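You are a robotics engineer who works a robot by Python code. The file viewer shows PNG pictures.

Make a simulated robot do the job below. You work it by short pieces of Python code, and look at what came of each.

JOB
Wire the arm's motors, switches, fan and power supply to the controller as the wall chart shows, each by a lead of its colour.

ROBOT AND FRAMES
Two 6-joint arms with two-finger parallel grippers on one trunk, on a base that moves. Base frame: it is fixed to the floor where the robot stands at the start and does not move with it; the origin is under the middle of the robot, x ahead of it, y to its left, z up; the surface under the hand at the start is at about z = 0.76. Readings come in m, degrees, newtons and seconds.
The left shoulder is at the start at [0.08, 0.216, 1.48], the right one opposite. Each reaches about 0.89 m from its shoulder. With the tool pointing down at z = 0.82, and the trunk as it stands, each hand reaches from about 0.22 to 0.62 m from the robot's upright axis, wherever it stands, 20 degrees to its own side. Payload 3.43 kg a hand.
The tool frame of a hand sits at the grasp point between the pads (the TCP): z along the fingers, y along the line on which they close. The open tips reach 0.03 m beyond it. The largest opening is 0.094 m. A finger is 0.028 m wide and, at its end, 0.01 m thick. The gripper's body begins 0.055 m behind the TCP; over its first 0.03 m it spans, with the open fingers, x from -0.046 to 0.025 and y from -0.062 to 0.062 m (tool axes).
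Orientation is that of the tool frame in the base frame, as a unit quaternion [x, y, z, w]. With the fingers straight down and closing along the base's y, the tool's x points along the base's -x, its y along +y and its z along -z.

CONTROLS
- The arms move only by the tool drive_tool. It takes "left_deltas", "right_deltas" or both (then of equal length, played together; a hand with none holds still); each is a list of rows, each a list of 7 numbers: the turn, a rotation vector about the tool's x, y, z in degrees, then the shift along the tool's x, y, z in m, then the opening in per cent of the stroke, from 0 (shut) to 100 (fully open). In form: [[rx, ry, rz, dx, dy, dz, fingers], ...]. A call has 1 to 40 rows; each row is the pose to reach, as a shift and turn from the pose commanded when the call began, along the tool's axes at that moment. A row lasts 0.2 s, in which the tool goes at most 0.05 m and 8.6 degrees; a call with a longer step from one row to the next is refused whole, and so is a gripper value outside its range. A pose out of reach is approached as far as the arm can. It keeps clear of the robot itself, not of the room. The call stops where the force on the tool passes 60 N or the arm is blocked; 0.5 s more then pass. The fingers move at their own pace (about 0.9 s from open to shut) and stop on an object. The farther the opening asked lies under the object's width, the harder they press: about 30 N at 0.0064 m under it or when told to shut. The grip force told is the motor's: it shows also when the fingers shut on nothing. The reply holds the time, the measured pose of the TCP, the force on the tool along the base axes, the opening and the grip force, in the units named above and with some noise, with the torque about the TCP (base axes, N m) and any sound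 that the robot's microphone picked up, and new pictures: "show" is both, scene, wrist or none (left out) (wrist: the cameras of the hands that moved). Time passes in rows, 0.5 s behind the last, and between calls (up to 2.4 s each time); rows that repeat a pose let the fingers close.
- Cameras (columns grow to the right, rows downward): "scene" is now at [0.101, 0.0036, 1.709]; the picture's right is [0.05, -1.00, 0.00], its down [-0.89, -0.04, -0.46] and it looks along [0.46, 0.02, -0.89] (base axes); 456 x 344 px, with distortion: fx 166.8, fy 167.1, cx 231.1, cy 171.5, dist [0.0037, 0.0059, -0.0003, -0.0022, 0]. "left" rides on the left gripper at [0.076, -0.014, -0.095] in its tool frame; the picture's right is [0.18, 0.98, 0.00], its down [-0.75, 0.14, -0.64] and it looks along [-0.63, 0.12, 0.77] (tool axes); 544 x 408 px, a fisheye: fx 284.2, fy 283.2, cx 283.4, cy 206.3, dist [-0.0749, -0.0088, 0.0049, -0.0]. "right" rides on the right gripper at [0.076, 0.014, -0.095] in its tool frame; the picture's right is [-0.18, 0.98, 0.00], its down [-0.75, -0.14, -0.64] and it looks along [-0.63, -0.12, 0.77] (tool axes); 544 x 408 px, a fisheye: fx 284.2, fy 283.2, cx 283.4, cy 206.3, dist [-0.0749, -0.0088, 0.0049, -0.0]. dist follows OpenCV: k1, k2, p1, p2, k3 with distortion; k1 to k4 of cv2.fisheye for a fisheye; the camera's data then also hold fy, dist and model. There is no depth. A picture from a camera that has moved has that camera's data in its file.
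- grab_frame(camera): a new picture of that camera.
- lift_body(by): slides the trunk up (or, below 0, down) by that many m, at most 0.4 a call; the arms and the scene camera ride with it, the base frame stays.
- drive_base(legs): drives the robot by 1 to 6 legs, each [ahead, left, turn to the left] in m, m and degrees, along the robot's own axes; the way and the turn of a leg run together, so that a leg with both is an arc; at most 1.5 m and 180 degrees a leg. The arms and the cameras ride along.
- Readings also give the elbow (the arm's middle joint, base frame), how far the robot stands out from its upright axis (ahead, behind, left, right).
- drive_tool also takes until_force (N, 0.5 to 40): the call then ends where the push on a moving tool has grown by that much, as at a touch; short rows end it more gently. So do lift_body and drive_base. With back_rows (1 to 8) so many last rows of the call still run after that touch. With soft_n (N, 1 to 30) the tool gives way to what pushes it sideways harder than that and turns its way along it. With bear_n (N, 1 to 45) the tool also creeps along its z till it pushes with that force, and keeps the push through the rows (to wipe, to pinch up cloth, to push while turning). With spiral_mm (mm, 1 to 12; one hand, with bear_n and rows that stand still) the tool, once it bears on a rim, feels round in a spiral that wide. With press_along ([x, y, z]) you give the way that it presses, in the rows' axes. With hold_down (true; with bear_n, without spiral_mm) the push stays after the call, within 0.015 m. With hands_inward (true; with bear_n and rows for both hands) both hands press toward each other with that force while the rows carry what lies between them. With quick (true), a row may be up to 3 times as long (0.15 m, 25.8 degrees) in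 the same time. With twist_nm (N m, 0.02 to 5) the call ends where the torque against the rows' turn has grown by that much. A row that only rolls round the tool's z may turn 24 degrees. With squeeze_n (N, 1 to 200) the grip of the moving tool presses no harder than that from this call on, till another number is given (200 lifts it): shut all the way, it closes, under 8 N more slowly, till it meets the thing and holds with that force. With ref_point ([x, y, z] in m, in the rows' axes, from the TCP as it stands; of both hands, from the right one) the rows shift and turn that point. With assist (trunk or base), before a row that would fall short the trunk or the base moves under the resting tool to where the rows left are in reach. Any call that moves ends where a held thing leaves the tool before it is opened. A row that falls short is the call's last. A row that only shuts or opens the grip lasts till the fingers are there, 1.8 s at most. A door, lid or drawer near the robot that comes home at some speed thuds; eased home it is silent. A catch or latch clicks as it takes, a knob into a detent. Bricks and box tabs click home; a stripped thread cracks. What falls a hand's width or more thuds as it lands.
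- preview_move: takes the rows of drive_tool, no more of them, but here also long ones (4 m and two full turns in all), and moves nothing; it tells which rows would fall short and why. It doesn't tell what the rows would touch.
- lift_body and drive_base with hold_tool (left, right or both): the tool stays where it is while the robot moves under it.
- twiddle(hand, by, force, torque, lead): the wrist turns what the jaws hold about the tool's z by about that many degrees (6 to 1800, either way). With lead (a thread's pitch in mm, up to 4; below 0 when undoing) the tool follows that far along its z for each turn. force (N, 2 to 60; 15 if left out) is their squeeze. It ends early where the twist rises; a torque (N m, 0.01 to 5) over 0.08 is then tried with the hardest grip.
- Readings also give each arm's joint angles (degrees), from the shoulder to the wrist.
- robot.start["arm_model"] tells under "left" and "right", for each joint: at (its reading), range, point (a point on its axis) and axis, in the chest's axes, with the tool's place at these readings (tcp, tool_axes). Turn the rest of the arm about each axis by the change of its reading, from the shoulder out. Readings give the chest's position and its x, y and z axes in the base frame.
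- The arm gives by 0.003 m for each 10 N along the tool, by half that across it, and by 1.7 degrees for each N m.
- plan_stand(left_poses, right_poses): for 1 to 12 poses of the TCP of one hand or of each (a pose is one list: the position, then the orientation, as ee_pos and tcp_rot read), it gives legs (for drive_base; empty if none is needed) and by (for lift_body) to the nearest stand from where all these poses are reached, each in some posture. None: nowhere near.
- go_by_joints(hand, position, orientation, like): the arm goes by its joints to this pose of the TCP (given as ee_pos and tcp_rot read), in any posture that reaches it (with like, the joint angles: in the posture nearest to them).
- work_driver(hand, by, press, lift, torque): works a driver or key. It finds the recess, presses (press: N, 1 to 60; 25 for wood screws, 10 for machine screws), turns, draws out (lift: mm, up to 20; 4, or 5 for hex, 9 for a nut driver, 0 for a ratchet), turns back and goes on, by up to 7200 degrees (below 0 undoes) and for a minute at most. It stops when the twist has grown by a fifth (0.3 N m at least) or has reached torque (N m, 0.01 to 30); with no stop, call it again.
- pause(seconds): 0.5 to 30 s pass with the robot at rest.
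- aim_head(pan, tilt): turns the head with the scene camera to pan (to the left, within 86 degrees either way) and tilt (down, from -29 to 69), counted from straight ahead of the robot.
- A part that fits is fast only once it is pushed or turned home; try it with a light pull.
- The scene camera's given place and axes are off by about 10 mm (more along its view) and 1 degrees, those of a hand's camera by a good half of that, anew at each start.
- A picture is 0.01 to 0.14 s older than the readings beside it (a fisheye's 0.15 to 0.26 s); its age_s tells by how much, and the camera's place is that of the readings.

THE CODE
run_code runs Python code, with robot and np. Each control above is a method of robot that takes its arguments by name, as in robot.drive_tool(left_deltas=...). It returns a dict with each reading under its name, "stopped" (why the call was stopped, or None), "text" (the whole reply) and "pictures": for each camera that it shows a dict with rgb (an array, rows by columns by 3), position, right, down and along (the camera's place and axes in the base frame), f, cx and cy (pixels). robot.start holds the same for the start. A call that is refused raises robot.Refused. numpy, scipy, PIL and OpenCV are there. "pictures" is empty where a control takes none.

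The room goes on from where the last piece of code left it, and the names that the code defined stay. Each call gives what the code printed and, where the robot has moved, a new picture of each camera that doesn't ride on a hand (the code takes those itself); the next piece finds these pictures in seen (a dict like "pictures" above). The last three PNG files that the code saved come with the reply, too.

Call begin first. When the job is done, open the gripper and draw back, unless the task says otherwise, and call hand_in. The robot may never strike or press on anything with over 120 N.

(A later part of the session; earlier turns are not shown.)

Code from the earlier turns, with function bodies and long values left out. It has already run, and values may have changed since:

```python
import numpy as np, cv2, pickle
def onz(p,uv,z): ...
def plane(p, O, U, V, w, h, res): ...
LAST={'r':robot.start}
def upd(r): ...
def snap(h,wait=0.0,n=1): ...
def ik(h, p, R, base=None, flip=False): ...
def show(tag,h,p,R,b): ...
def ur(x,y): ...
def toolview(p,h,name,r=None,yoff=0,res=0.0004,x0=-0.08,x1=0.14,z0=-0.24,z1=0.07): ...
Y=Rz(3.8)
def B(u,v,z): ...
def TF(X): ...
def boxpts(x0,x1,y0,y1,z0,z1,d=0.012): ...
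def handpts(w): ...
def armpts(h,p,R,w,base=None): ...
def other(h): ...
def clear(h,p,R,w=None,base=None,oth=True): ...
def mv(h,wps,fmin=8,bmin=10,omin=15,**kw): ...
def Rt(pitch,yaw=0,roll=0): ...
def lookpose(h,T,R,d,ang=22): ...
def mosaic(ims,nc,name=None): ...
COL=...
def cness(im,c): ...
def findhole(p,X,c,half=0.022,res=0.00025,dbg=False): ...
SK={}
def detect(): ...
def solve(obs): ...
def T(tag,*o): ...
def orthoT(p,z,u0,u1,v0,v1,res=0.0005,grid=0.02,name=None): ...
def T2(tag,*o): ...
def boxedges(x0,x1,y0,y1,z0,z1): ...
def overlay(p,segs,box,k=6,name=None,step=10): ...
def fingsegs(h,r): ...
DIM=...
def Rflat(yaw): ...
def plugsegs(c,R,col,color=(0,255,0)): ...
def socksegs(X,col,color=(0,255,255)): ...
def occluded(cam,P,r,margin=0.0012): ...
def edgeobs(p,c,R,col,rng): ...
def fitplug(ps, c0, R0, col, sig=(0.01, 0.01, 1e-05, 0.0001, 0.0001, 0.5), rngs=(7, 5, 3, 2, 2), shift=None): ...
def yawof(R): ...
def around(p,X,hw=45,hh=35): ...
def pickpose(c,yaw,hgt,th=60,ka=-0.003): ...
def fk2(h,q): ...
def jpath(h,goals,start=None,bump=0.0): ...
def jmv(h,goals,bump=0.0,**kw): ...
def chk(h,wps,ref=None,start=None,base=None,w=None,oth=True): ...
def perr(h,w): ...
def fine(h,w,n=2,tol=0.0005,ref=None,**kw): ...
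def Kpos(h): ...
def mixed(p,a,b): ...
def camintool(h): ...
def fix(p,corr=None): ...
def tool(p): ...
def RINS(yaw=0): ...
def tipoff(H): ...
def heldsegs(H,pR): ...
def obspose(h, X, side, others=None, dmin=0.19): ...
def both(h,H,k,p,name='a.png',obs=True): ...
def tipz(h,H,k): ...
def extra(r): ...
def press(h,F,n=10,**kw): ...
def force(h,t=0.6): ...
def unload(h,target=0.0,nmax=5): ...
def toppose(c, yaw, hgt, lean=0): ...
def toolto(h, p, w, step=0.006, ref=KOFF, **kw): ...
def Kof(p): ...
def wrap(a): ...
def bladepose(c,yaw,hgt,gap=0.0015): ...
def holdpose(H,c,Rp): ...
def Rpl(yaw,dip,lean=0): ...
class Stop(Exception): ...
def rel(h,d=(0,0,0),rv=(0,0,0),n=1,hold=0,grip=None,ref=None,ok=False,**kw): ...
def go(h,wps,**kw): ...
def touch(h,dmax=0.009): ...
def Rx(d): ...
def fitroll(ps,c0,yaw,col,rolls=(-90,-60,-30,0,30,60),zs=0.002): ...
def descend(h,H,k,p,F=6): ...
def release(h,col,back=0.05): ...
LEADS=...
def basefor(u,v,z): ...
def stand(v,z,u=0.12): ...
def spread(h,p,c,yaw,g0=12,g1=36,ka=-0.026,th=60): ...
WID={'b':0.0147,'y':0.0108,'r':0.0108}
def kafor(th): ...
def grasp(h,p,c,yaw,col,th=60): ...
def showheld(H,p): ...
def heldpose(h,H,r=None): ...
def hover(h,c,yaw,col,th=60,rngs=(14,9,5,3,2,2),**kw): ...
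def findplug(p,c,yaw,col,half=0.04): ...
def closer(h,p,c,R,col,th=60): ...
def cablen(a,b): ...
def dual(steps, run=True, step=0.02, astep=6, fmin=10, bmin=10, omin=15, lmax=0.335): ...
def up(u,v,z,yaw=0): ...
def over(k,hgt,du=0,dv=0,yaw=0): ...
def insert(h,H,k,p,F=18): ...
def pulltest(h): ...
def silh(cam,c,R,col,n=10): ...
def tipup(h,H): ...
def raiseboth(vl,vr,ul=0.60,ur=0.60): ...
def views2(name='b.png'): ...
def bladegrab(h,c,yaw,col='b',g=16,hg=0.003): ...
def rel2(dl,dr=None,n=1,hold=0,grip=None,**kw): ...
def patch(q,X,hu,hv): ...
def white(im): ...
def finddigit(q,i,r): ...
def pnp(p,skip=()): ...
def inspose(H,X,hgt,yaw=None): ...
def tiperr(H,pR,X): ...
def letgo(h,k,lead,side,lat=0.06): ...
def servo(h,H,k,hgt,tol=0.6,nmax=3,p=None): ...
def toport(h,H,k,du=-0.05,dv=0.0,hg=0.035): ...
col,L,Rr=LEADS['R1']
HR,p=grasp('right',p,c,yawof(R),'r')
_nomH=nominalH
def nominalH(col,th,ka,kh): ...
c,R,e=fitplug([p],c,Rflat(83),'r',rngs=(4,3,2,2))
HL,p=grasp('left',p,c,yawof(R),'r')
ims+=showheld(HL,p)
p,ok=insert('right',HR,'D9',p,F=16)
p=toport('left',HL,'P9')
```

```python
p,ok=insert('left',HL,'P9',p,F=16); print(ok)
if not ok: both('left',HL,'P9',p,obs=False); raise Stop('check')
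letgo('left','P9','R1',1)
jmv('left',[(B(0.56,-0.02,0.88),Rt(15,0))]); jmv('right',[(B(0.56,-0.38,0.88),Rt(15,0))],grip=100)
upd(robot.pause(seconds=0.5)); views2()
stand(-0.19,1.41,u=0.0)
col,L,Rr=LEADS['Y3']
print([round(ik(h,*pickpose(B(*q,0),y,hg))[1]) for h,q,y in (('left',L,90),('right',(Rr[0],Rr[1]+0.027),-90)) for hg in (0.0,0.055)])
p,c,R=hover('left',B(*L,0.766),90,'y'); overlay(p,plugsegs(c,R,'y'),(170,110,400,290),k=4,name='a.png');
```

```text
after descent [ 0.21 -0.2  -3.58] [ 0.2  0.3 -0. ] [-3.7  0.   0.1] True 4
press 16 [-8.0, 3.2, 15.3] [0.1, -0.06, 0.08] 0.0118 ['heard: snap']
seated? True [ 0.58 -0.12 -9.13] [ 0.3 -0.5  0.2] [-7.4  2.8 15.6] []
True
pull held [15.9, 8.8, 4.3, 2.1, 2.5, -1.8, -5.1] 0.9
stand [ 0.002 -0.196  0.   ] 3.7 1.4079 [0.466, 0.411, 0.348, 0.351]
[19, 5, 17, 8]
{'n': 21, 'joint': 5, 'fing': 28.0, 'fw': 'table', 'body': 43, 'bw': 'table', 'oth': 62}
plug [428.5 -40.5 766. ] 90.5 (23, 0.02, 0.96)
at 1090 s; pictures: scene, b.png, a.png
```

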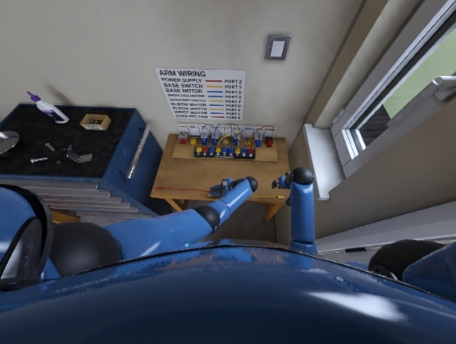

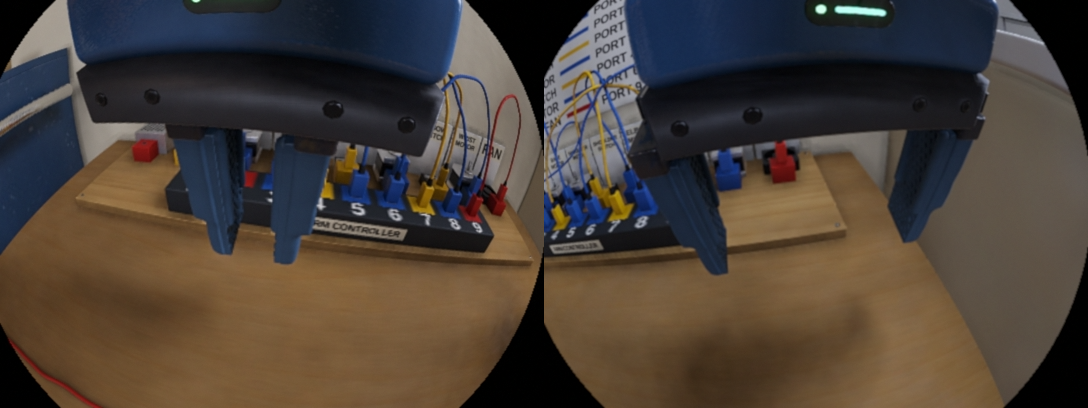

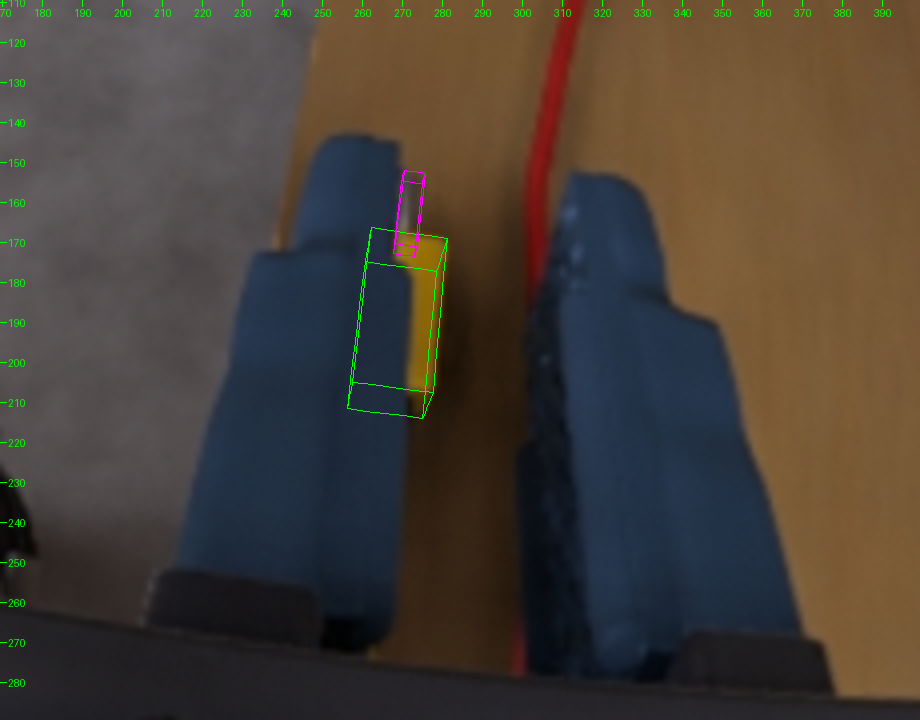

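```python
print(TF(onz(fix(p),[(303,165),(312,115)],0.762))*1000)
toolto('left',p,pickpose(c,90,0.022,ka=-0.026)); p=snap('left',0.5); pnp(p)
p=spread('left',p,c,90,g0=12,g1=35)
toolto('left',p,pickpose(c,90,0.018)); rel('left',grip=22,hold=1)
p=snap('left',0.6,n=2); pnp(p)
c,R,e=fitplug([p],c,R,'y',rngs=(6,4,3,2,2)); print(TF(c)*1000,yawof(R),e)
overlay(p,plugsegs(c,R,'y'),(200,110,370,260),k=4,name='a.png');
```

```text
[[449.953 -16.282 762.   ]
 [454.723  30.06  762.   ]]
K [427.4 -65.6 772.8]
['left hand out of reach, approached as far as the arm can: row 5 (row 5: the arm is stretched; short by 0.003 m and 0.0 degrees)']
touch [427.9 -65.6 762. ] [-0.7, -0.5, -0.2]
[429.004 -41.694 766.   ] 91.35749830125046 (30, 0.26, 0.77)
at 1105 s; pictures: scene, a.png
```

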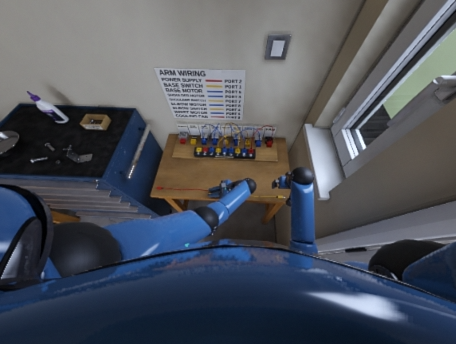

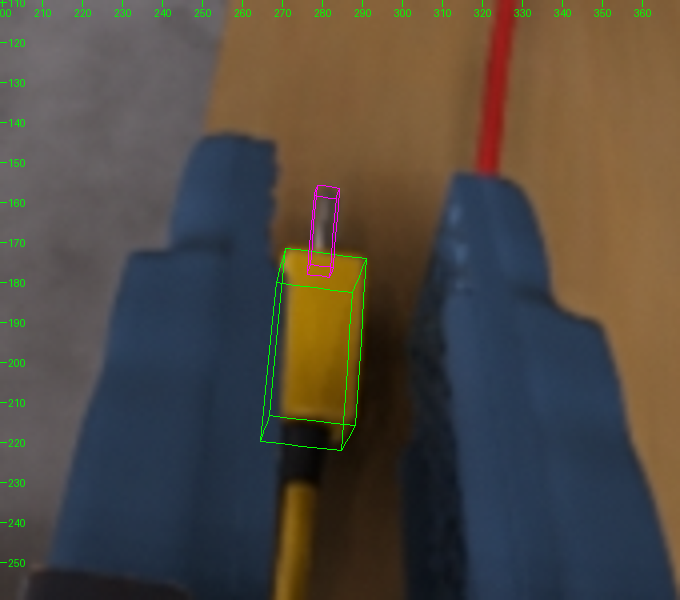

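```python
print(TF(onz(fix(p),[(322,150)],0.762))*1000,LAST['r']['left_joint angles'])
r=upd(robot.lift_body(by=-0.02,hold_tool='both')); print(r['stopped'],extra(r),r['left_joint angles'])
p=snap('left',0.6,n=2); pnp(p); print(Kof(p))
c,R,e=fitplug([p],c,Rflat(90.5),'y',rngs=(6,4,3,2,2)); print(TF(c)*1000,yawof(R),e)
HL,p=grasp('left',p,c,90.8,'y'); ims=showheld(HL,p)[:1]
rel('left',(0.005,0,0.012),n=2)
mv('left',[holdpose(HL,B(0.475,-0.048,0.808),Rpl(60,50))],ref=HL['c'],astep=5)
jmv('right',[lookpose('right',B(0.44,-0.39,0.766),Rt(10,0),0.2)]); q=snap('right',0.5)
mosaic(ims+[orthoT(q,0.766,0.39,0.55,-0.47,-0.15,res=0.0004)],2,'a.png');
```

```text
[[455.675  -1.005 762.   ]] [-37.2, 21.6, 0.0, 41.5, -45.3, -103.7, -46.7]
None [] [-37.3, 18.7, 0.0, 50.2, -46.5, -107.7, -51.1]
[429.2 -43.2 776.7]
[429.094 -41.511 766.   ] 91.82663970918227 (30, 0.26, 0.93)
off [-0.3  0.  -0. ] 92.8 (34, 0.29, 0.76)
touch [427.9 -45.1 760.5] [1.1, 0.9, 1.0]
at touch [-2.7  0.1 -6.1] (44, 0.64, 0.57)
grip 0.0111 29.7 [1.2, 0.5, 1.7] th 59.92
at 1118 s; pictures: scene, a.png
```

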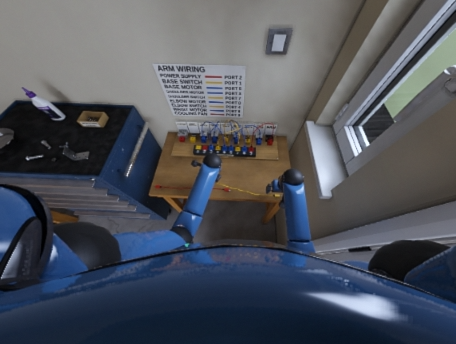

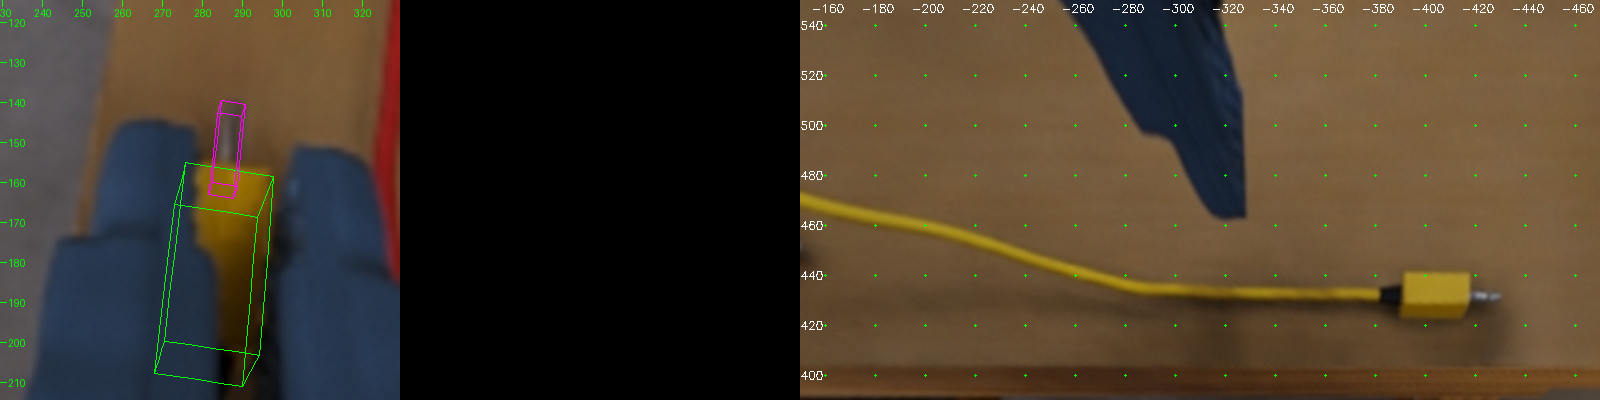

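```python
p,c,R=hover('right',B(0.432,-0.404,0.766),-90,'y')
p,c,R=closer('right',p,c,R,'y'); ims=[overlay(p,plugsegs(c,R,'y'),(230,130,330,230),k=4)]; mosaic(ims,3,'c.png')
HR,p=grasp('right',p,c,yawof(R),'y'); mosaic(ims+showheld(HR,p)[:1],2,'c.png')
HH={'left':HL,'right':HR}
raiseboth(-0.11,-0.34,0.48,0.48)
stand(0.01,1.38,u=0.12)
print(TF(heldpose('left',HL)[0]),TF(heldpose('right',HR)[0]))
```

```text
{'n': 21, 'joint': 5, 'fing': 18.6, 'fw': 'table', 'body': 43, 'bw': 'table', 'oth': 52}
plug [ 434.1 -403.9  766. ] -91.8 (23, 0.24, 0.83)
clear 13 15 table 55
plug [ 432.8 -404.3  766. ] -91.5 (28, 0.24, 0.79)
off [ 1.3 -0.8 -1.9] -91.9 (40, 0.26, 0.72)
off [ 0.2  0.2 -2.7] -91.8 (31, 0.25, 0.71)
touch [ 434.  -399.2  759.1] [1.4, 0.1, 0.9]
at touch [-5.2  1.8 -6.1] (31, 0.22, 0.71)
grip 0.011 29.7 [-0.5, 0.7, 0.2] th 60.1
dual 26 L0 0.337 {'joint': 10.547, 'fing': 0.022, 'body': 0.042, 'oth': 0.057, 'L': 0.325} Lend 0.260
w 0.0111 0.011 [-0.5, 0.0, -0.2] [0.7, -0.6, 0.5]
stand [0.12 0.01 0.  ] 3.5 1.3869 [0.485, 0.339, 0.323, 0.328]
[0.601 0.092 0.872] [ 0.599 -0.141  0.873]
at 1145 s; pictures: scene, c.png
```

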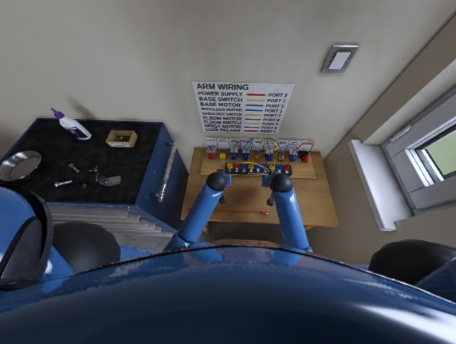

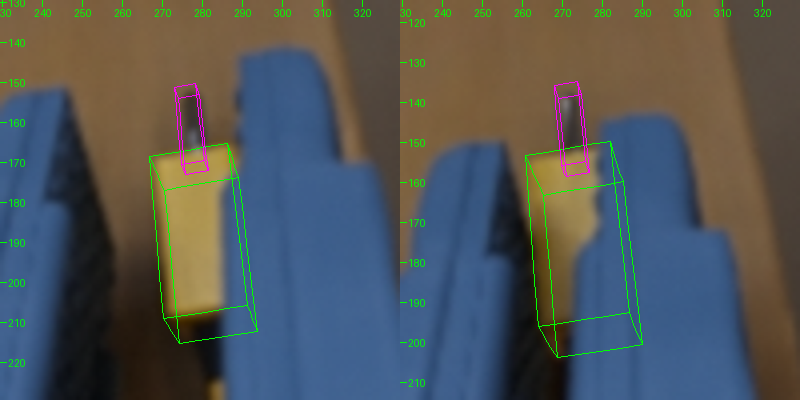

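```python
HR['c']=HR['c']-0.0007*HR['R'][:,0]
dual([{'left':over('D2',0.05,du=-0.05,dv=0.012),'right':up(0.62,-0.065,0.87)},{'left':over('D2',0.018)}])
p=servo('left',HL,'D2',0.004,nmax=3,tol=0.6)
both('left',HL,'D2',p,obs=False); views2()
p,ok=insert('left',HL,'D2',p,F=16); print(ok)
```

```text
dual 11 L0 0.263 {'joint': 31.002, 'fing': 0.034, 'body': 0.092, 'oth': 0.067, 'L': 0.268} Lend 0.268
w 0.0111 0.011 [-0.5, -1.0, 0.0] [0.3, 0.5, -0.4]
err [-2.07  0.27 16.94] [ 0.  -0.1 -0. ] 4
err [ 0.93 -1.35  6.04] [ 0.1 -0.1  0. ] 4
err [-0.27 -1.34  3.85] [ 0.1 -0.1  0. ] 3
err [-0.15 -0.26  3.45] [ 0.1 -0.   0. ] 3
after descent [-0.22 -0.41 -7.32] [-0.2 -0.  -0.3] [ 0.8 -2.4  0.7] True 3
press 16 [-2.6, -0.6, 16.0] [-0.03, -0.23, -0.05] 0.0111 ['heard: snap']
seated? True [  0.28  -0.66 -13.08] [-0.1 -1.  -0.3] [-2.9 -1.7 16.2] []
True
at 1158 s; pictures: scene, a.png, b.png
```

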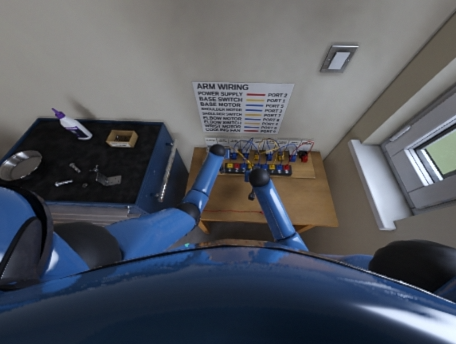

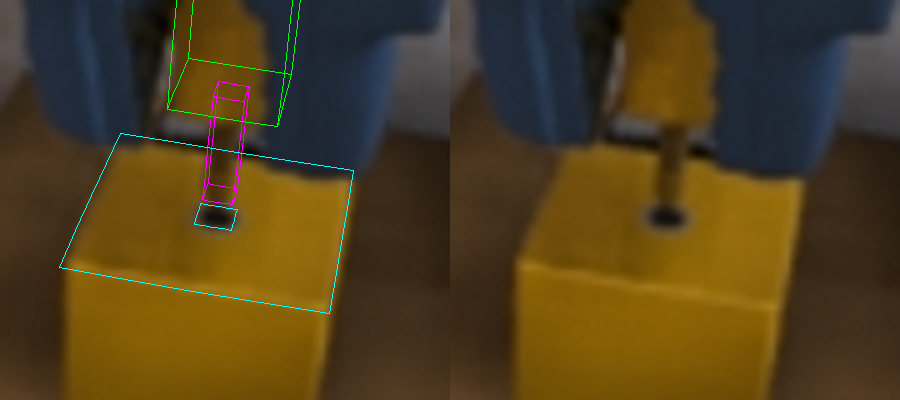

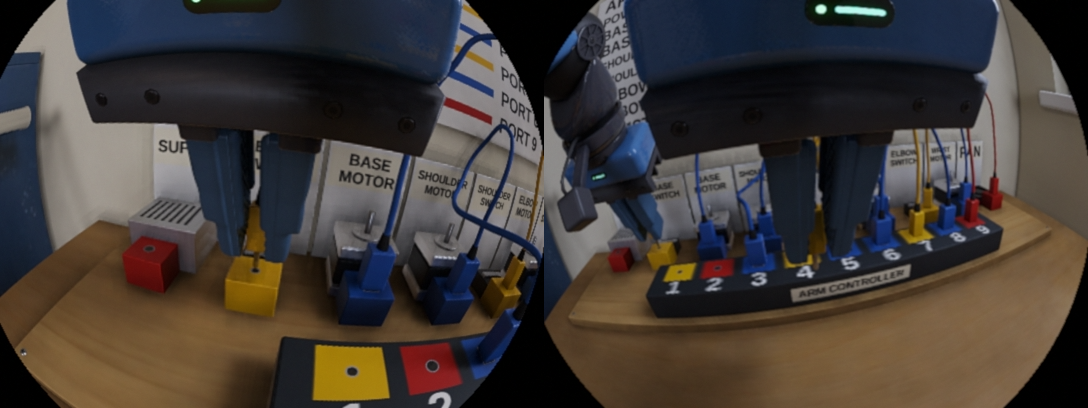

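```python
letgo('left','D2','Y3',1)
jmv('left',[(B(0.58,0.24,0.88),Rt(15,0))],grip=60)
p=toport('right',HR,'P1')
both('right',HR,'P1',p,obs=False); views2()
p,ok=insert('right',HR,'P1',p,F=16); print(ok)
```

```text
pull held [16.4, 10.8, 5.6, 4.5, 0.9, -1.3, -4.2] 0.3
{'n': 7, 'joint': 35, 'fing': 34.0, 'fw': 'ctrl', 'body': 107, 'bw': 'ctrl', 'oth': 54}
err [-1.64 -0.46 16.4 ] [0.  0.2 0.1] 8
err [0.16 0.52 5.26] [-0.1  0.2  0.1] 7
after descent [-0.04 -0.07 -8.99] [-0.   0.2  0.1] [ 0.   0.1 -1. ] True 5
press 16 [-4.2, -5.0, 15.1] [-0.19, -0.13, -0.08] 0.011 ['heard: snap']
seated? True [ -0.23   0.12 -13.72] [-0.1 -0.7  0. ] [-3.2 -3.5 14.7] []
True
at 1189 s; pictures: scene, a.png, b.png
```

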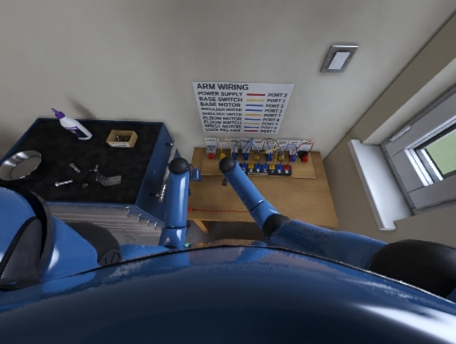

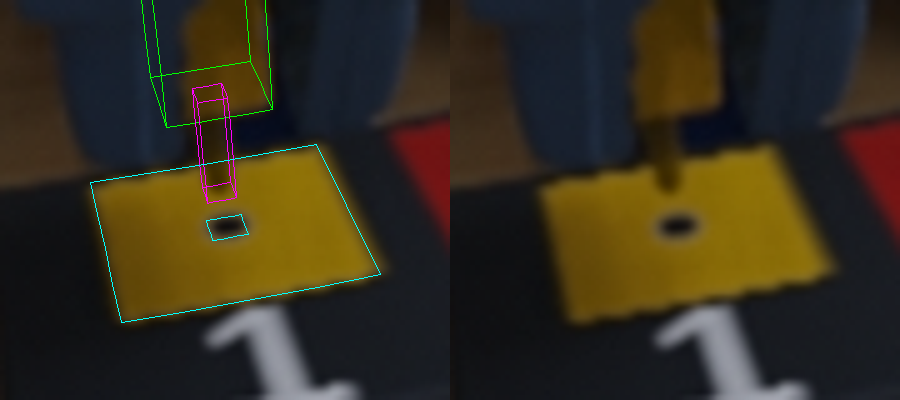

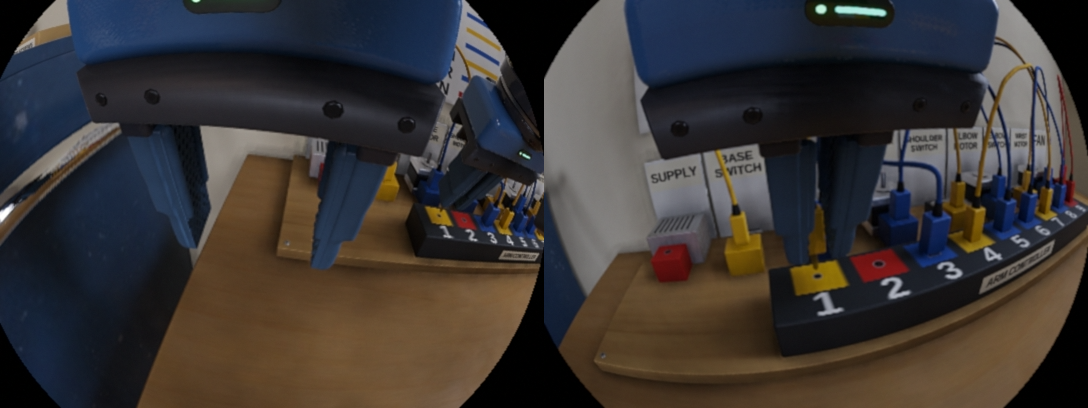

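```python
letgo('right','P1','Y3',-1)
jmv('right',[(B(0.56,-0.16,0.88),Rt(15,0))],grip=60); jmv('left',[(B(0.58,0.22,0.88),Rt(12,0))])
stand(0.035,1.395,u=0.025)
col,L,Rr=LEADS['R2']
print([round(ik(h,*pickpose(B(*q,0),y,hg))[1]) for h,q,y in (('left',(L[0],L[1]-0.027),90),('right',Rr,-90)) for hg in (0.0,0.055)],ik('right',*pickpose(B(*Rr,0),-90,0))[0])
p,c,R=hover('right',B(*Rr,0.766),-90,'r'); ims=[overlay(p,plugsegs(c,R,'r'),(215,140,345,240),k=4)]
p,c,R=closer('right',p,c,R,'r'); ims.append(overlay(p,plugsegs(c,R,'r'),(230,130,330,230),k=4)); mosaic(ims,2,'a.png');
```

```text
pull held [15.3, 7.9, 4.7, 3.1, -0.4, -0.3, -2.4] 0.9
stand [0.023 0.033 0.   ] 3.6 1.3876 [0.491, 0.393, 0.349, 0.349]
[12, 4, 11, 2] [ -36.396   20.515   43.685  -46.021 -104.159  -48.364]
{'n': 21, 'joint': 1, 'fing': 23.8, 'fw': 'table', 'body': 43, 'bw': 'table', 'oth': 69}
plug [ 454.5 -128.5  766. ] -94.7 (24, 0.08, 0.79)
clear 10 15 table 82
plug [ 454.2 -127.7  766. ] -94.7 (34, 0.37, 0.68)
at 1219 s; pictures: scene, a.png
```

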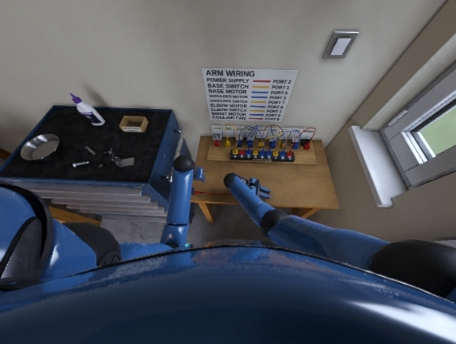

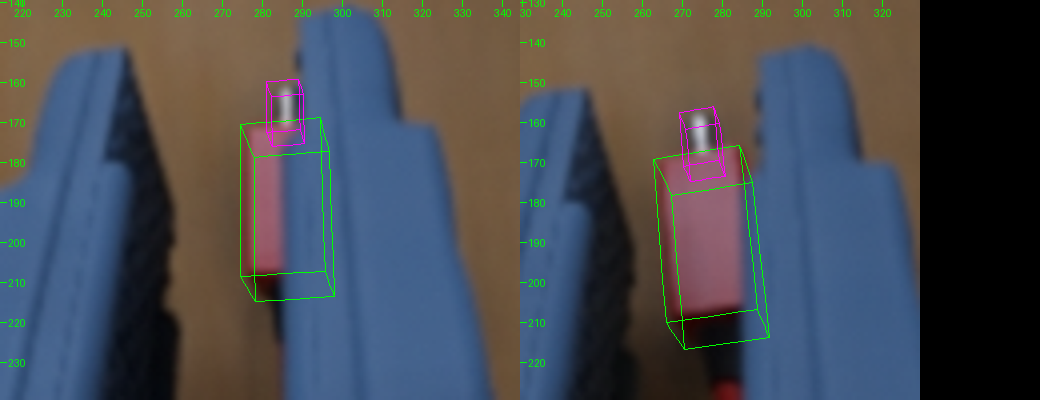

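```python
HR,p=grasp('right',p,c,yawof(R),'r'); ims=showheld(HR,p)[:1]
mv('right',[holdpose(HR,B(0.475,-0.125,0.808),Rpl(-60,50))],ref=HR['c'],astep=5)
p,c,R=hover('left',B(0.453,0.232,0.766),89,'r')
p,c,R=closer('left',p,c,R,'r'); ims.append(overlay(p,plugsegs(c,R,'r'),(230,130,330,230),k=4)); mosaic(ims,2,'a.png');
```

```text
off [-0.9 -0.6 -1.6] -94.7 (31, 0.25, 0.61)
touch [ 454.5 -125.1  760.2] [-0.3, -0.5, 0.5]
at touch [-2.9 -0.7 -6.1] (30, 0.24, 0.67)
grip 0.012 30.3 [0.6, 0.8, 0.7] th 59.82
{'n': 21, 'joint': 4, 'fing': 28.0, 'fw': 'table', 'body': 37, 'bw': 'handle', 'oth': 45}
plug [453.3 231.1 766. ] 86.9 (26, 0.28, 0.96)
clear 13 15 table 54
plug [452.3 231.2 766. ] 88.4 (38, 0.37, 0.68)
at 1236 s; pictures: scene, a.png
```

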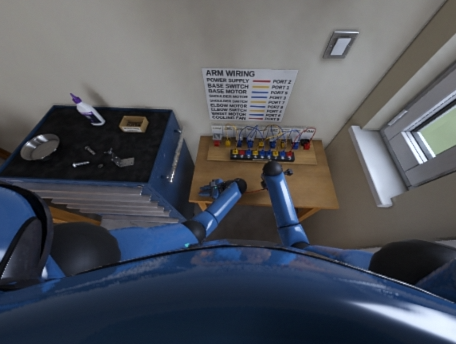

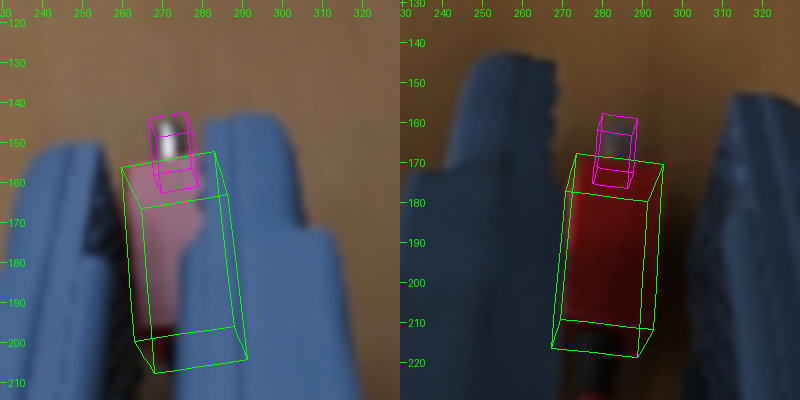

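```python
HL,p=grasp('left',p,c,yawof(R),'r'); mosaic(showheld(HL,p),2,'c.png')
HH={'left':HL,'right':HR}
raiseboth(0.18,-0.05,0.50,0.50)
stand(0.02,1.38,u=0.12)
dual([{'left':up(0.64,0.195,0.865),'right':over('P2',0.045,du=-0.05)},{'right':over('P2',0.027,du=-0.004)},{'right':over('P2',0.016)}])
p=servo('right',HR,'P2',0.004,nmax=3,tol=0.6)
both('right',HR,'P2',p,obs=False); views2()
```

```text
off [-0.2  0.2 -1.7] 88.4 (40, 0.24, 0.78)
touch [451.9 227.7 759.5] [0.5, 0.8, 2.2]
at touch [-3.1 -0.  -6.1] (35, 0.25, 0.8)
grip 0.0119 30.4 [0.4, 0.2, 1.4] th 60.17
dual 26 L0 0.335 {'joint': 8.899, 'fing': 0.023, 'body': 0.043, 'oth': 0.052, 'L': 0.323} Lend 0.260
w 0.0119 0.012 [0.5, 0.5, -0.1] [0.5, 0.0, -1.1]
stand [0.123 0.023 0.   ] 3.9 1.3871 [0.48, 0.338, 0.336, 0.338]
dual 9 L0 0.260 {'joint': 31.96, 'fing': 0.028, 'body': 0.083, 'oth': 0.051, 'L': 0.249} Lend 0.219
w 0.0119 0.012 [0.2, -0.7, 0.6] [0.2, 0.6, 0.2]
err [ 1.96  0.73 15.17] [ 0.1  0.  -0.1] 7
err [ 0.3  -0.46  4.97] [ 0.1  0.  -0.1] 6
at 1255 s; pictures: scene, c.png, a.png, b.png
```

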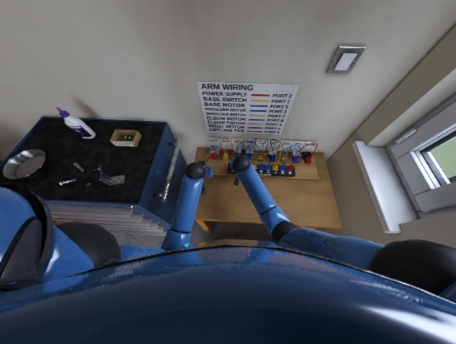

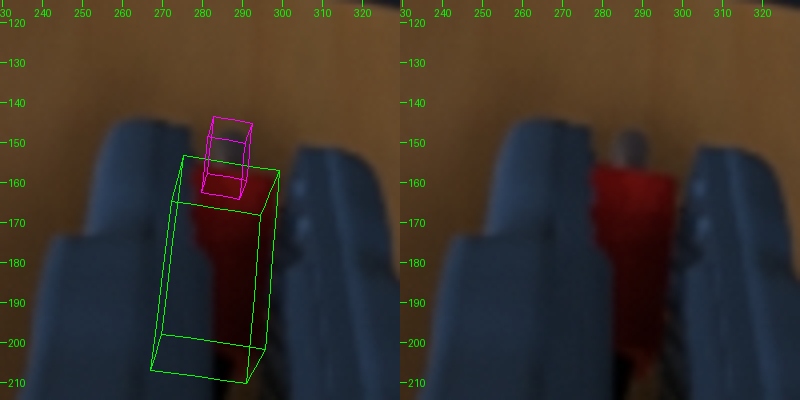

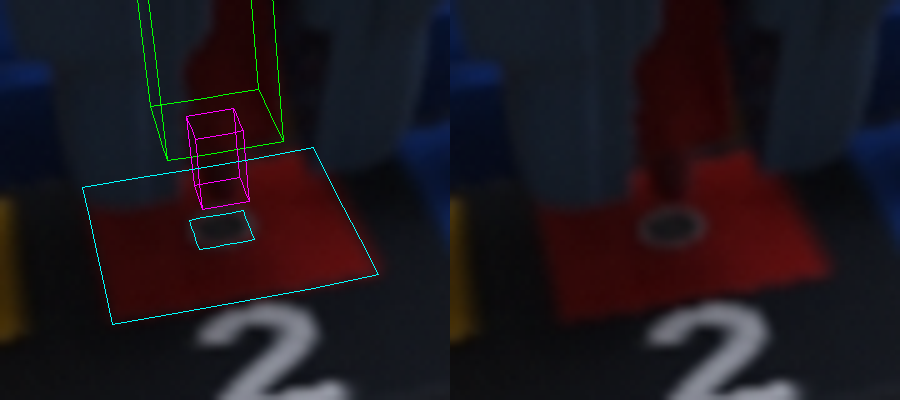

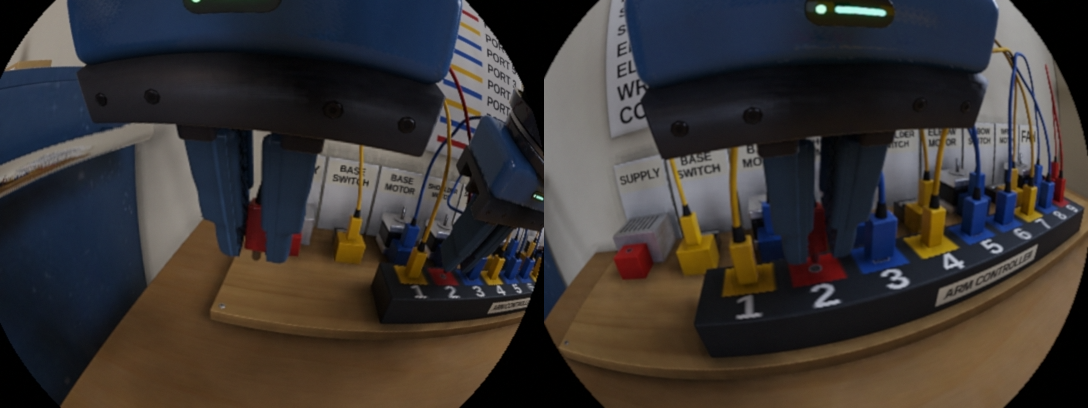

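```python
p,ok=insert('right',HR,'P2',p,F=16); print(ok)
if not ok: both('right',HR,'P2',p,obs=False); raise Stop('check')
letgo('right','P2','R2',-1)
jmv('right',[(B(0.58,-0.08,0.89),Rt(35,30))],grip=100)
p=toport('left',HL,'D1',dv=0.008)
both('left',HL,'D1',p,obs=False); views2()
```

```text
after descent [-0.09 -0.15 -2.92] [ 0.2 -0.1  0.2] [-1.   2.7 -0.3] True 5
press 16 [-2.9, 0.0, 17.4] [0.01, -0.13, 0.05] 0.012 ['heard: snap']
seated? True [ 0.15 -0.22 -8.8 ] [ 0.1 -1.   0.1] [-3.1  0.  17.8] []
True
pull held [16.8, 10.5, 5.7, 2.5, 1.0, 0.4, -2.0] 0.3
{'n': 6, 'joint': 41, 'fing': 28.0, 'fw': 'dsock', 'body': 85, 'bw': 'handle', 'oth': 157}
err [-0.83  0.87 14.67] [-0.2 -0.2  0.2] 1
err [0.88 0.56 2.95] [-0.1 -0.   0.2] 0
err [ 1.09 -1.75  4.46] [-0.1 -0.1  0.2] 0
err [-0.75  0.38  5.71] [-0.2 -0.1  0.2] 1
at 1287 s; pictures: scene, a.png, b.png
```

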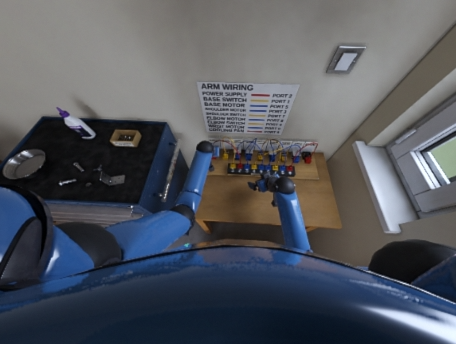

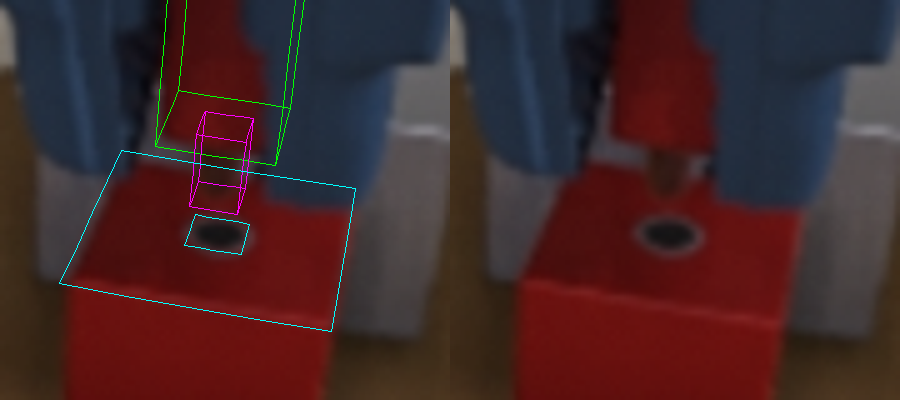

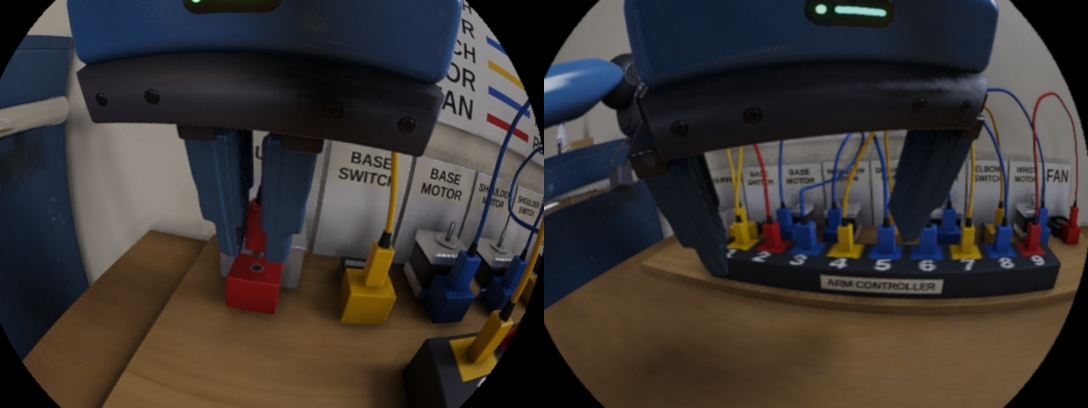

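```python
p,ok=insert('left',HL,'D1',p,F=16); print(ok)
both('left',HL,'D1',p,obs=False)
if ok:
    letgo('left','D1','R2',1,lat=0.01)
    jmv('left',[(B(0.58,0.12,0.90),Rt(35,-10))],grip=100)
    upd(robot.pause(seconds=0.6)); views2()
```

```text
after descent [-0.84 -0.8  -4.5 ] [-0. -0.  0.] [ 2.3 -1.   0. ] True 0
press 16 [-1.7, -1.4, 15.8] [-0.02, -0.17, -0.03] 0.0119 ['heard: snap']
seated? True [-0.21 -0.84 -9.43] [-0.1 -0.8 -0.1] [-1.7 -0.7 16.5] []
True
pull held [15.3, 10.3, 5.9, 3.6, 0.5, -1.5, -0.5, -3.6] 1.7
at 1312 s; pictures: scene, a.png, b.png
```

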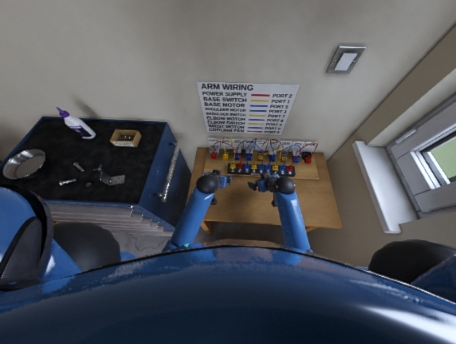

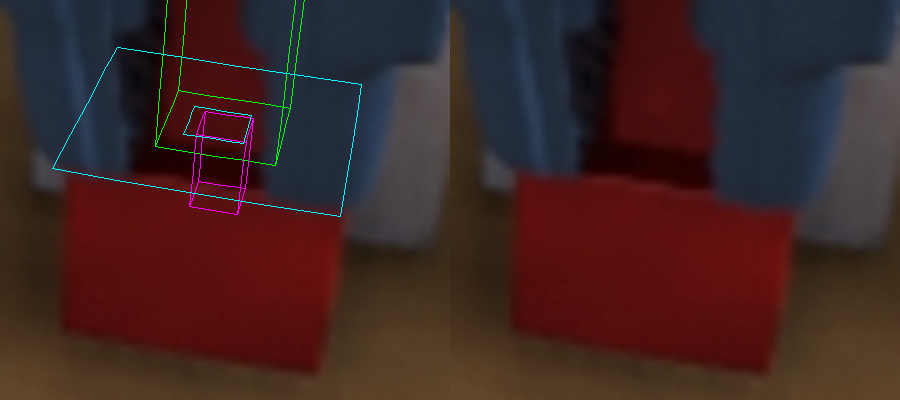

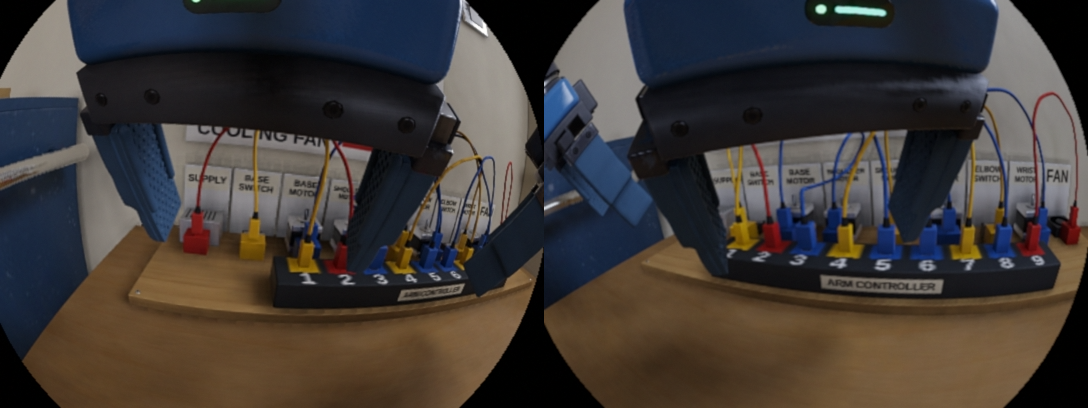

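```python
FV=[]
jmv('right',[(B(0.58,-0.22,0.90),Rt(35,0))])
for v in (0.17,0.09,0.02,-0.04):
    jmv('left',[(B(0.645,v,0.915),Rt(35,0))]); q=snap('left',0.6,n=3); pnp(q); FV.append(q)
jmv('left',[(B(0.58,0.16,0.90),Rt(30,0))])
for v in (-0.08,-0.15,-0.22,-0.29,-0.36):
    jmv('right',[(B(0.645,v,0.915),Rt(35,0))]); q=snap('right',0.6,n=3); pnp(q); FV.append(q)
ims=[]
for row in 'PD':
    for i in range(1,10):
        k=row+str(i);c=SK[k]+[0,0,0.013];best=None
        for q in FV:
            f=fix(q);pts=c+np.array([[0,0,0.014],[0,0,-0.013],[0,.012,0],[0,-.012,0]])
            if occluded(f['position'],pts,q['r']).any(): continue
            d=TF(c-f['position']);sc=np.linalg.norm(d)
            if row=='D':
                vx=TF(f['position'])[1]+d[1]*(0.707-TF(f['position'])[0])/d[0]
                sc+=max(0,0.014-min(abs(vx-TF(SK['P%d'%j])[1]) for j in range(1,10)))*5
            if best is None or sc<best[0]: best=(sc,q)
        q=best[1];L_,W,Hh=DIM[COL[k]][:3];Rp=RINS(60 if k=='D7' else 0)
        S=[(c+Rp@a,c+Rp@b,(0,255,0)) for a,b in boxedges(-L_/2,L_/2,-W/2,W/2,-Hh/2,Hh/2)]
        im=overlay(q,S,around(q,c,25,32),k=4,step=0)[::-1,::-1].astype(float); im=(255*(im/255)**0.7).astype(np.uint8).copy()
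        cv2.putText(im,k,(4,18),0,0.6,(255,255,255),2); ims.append(im)
mosaic(ims,6,'a.png')
mosaic([FV[i]['rgb'][::-1,::-1] for i in (1,4,6,8)],2,'b.png');
```

```text
at 1330 s; pictures: scene, a.png, b.png
```

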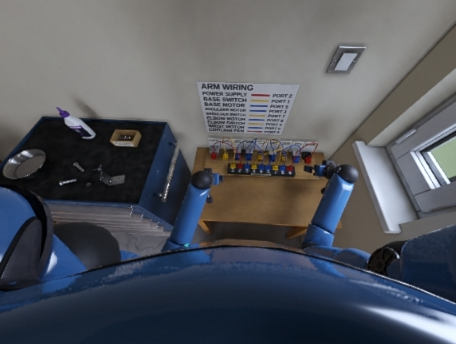

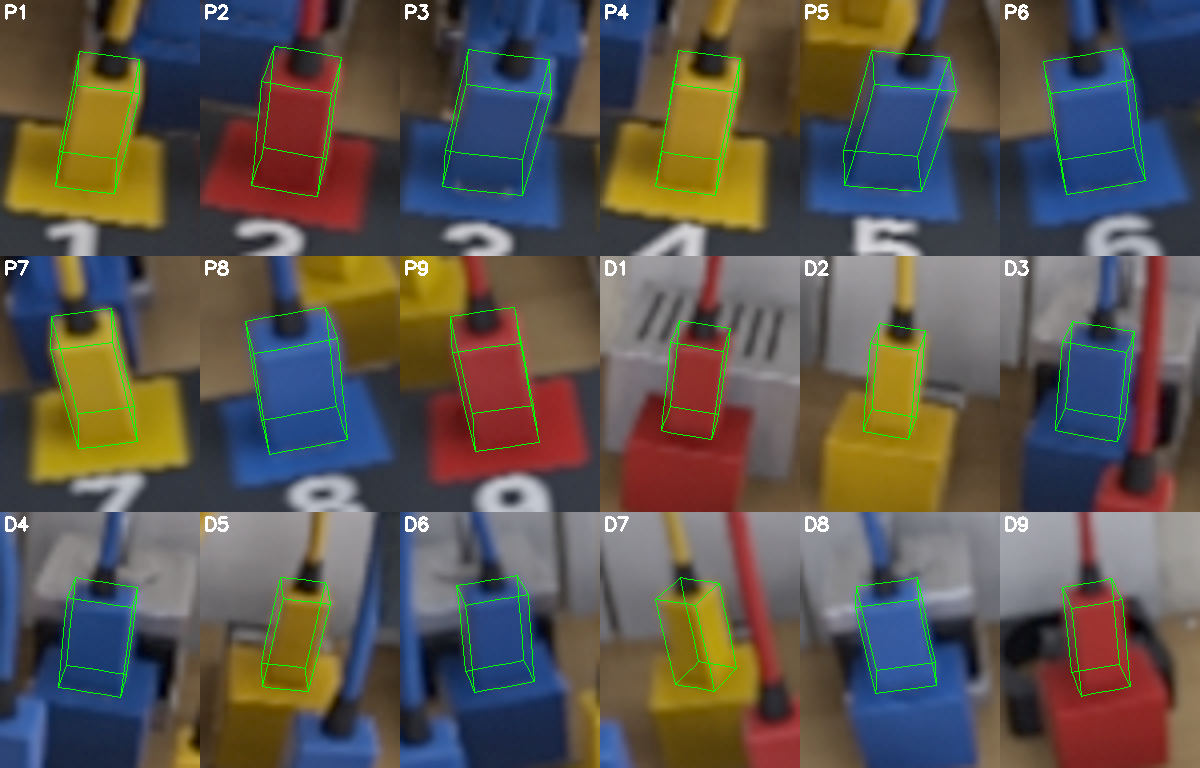

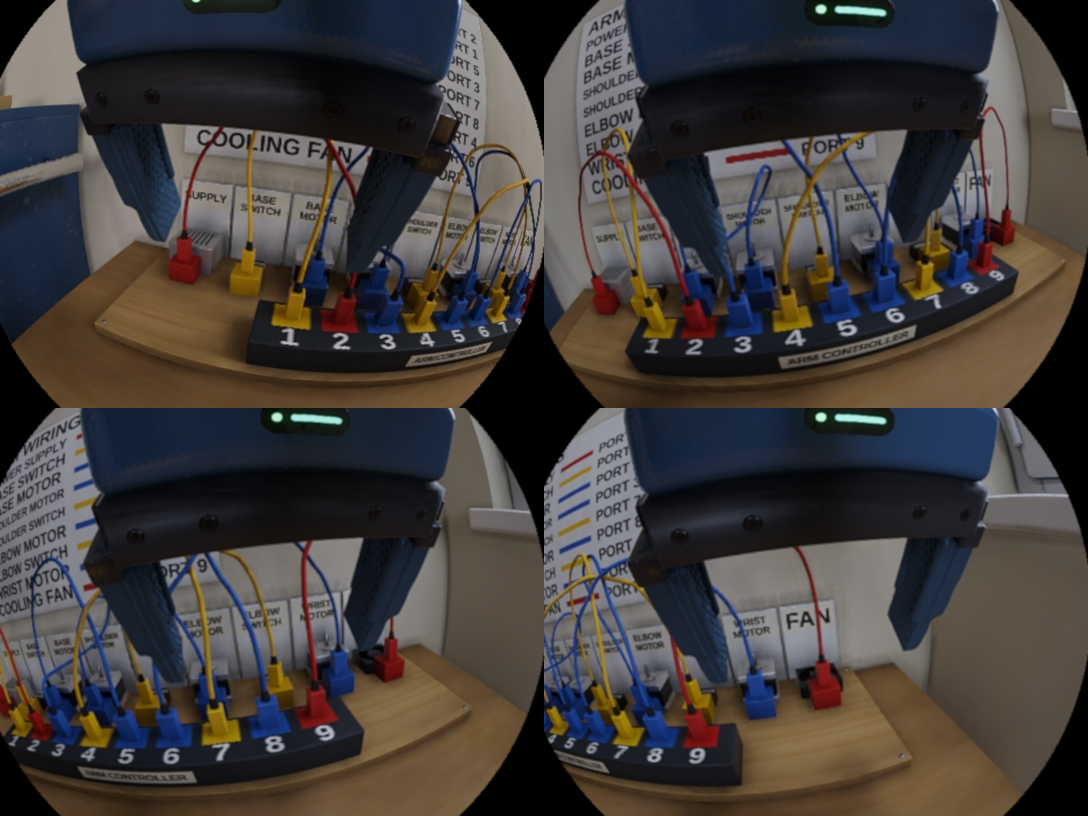

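```python
jmv('right',[(B(0.58,-0.22,0.88),Rt(35,0))]); jmv('left',[(B(0.58,0.2,0.90),Rt(30,0))])
LV={}
for k in ('P3','P5','P6','P8'):
    v=TF(SK[k])[1]
    jmv('right',[(B(0.655,v-0.0,0.875),Rt(50,0))]); q=snap('right',0.6,n=3); info=pnp(q); LV[k]=q; print(k,len(info) and info[:2])
ims=[]
for k,q in LV.items():
    O=SK[k]+B(-0.006,0.016,0.04)
    im=plane(fix(q),O,-Y[:,1],[0,0,-1],0.032,0.048,0.0001).astype(float); im=(255*(im/255)**0.65).astype(np.uint8).copy()
    for z in (0.026,0.0): j=int((0.04-z)/0.0001); cv2.line(im,(0,j),(70,j),(0,255,0),1); cv2.line(im,(250,j),(320,j),(0,255,0),1)
    cv2.putText(im,k,(4,18),0,0.6,(255,255,255),2); ims.append(im)
mosaic(ims,4,'a.png');
```

```text
P3 (['n1', 'n2', 'n3', 'n4'], 0.05)
P5 (['n3', 'n4', 'n5', 'n6'], 0.09)
P6 (['n4', 'n5', 'n6', 'n7'], 0.07)
P8 (['n6', 'n7', 'n8', 'n9'], 0.09)
at 1340 s; pictures: scene, a.png
```

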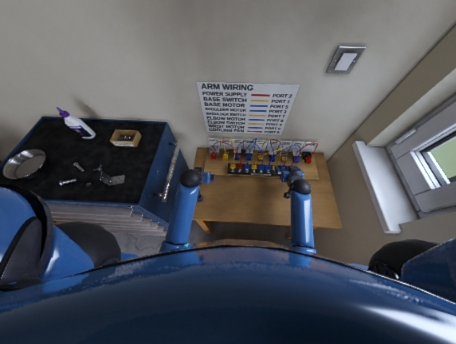

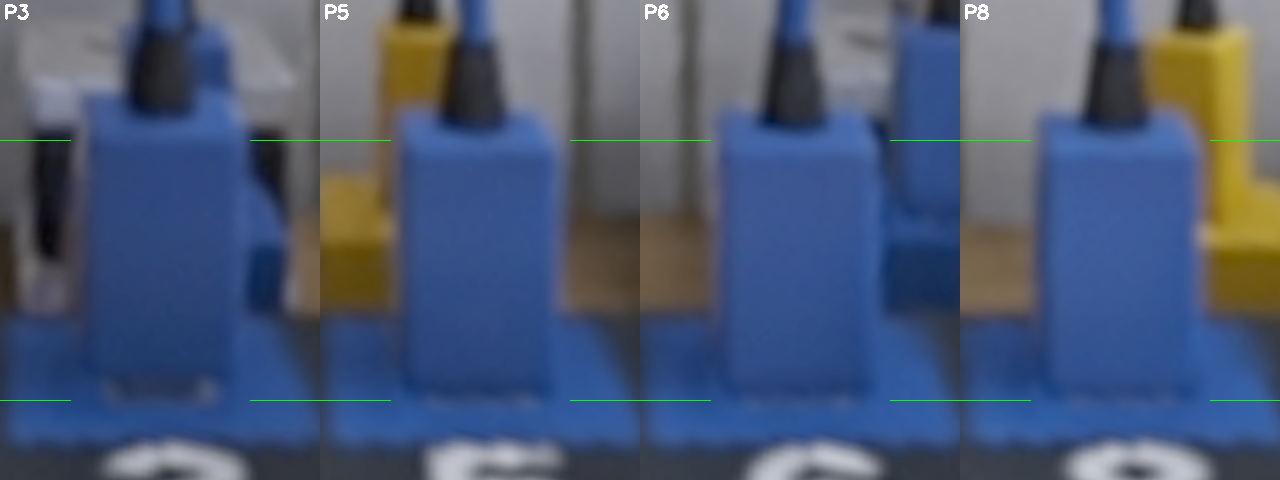

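```python
Hq=nominalH('b',60,-0.0042,0.0)
wq=inspose(Hq,SK['P3'],-0.0107); z=wq[1][:,2]
rel('right',grip=26)
jmv('right',[(wq[0]-0.04*z+B(-0.06,0,0),wq[1])])
mv('right',[(wq[0]-0.04*z,wq[1])],step=0.012)
p=snap('right',0.5,n=2); print(pnp(p))
toolto('right',p,(wq[0]-0.014*z,wq[1]),until_force=5)
p=snap('right',0.5,n=2); pnp(p); print(tiperr(Hq,tool(p),SK['P3'])); a=p['rgb'][::-1,::-1]
toolto('right',p,wq,step=0.004,until_force=4)
p=snap('right',0.5,n=2); pnp(p); print(tiperr(Hq,tool(p),SK['P3']),LAST['r']['right_wrist_force'])
mosaic([a,p['rgb'][::-1,::-1]],2,'b.png'); both('right',Hq,'P3',p,obs=False)
```

```text
(['n1', 'n2', 'n3', 'n4', 'n5', 'n6', 'n7'], 0.08, array([-0.5,  0.5,  0.6]))
(array([-5.75, -1.11,  0.73]), array([ 0. , -0.1, -0.1]))
(array([ -2.39,   0.51, -10.4 ]), array([-0. ,  0.4,  0.5])) [0.1, -0.5, -0.1]
at 1349 s; pictures: scene, b.png, a.png
```

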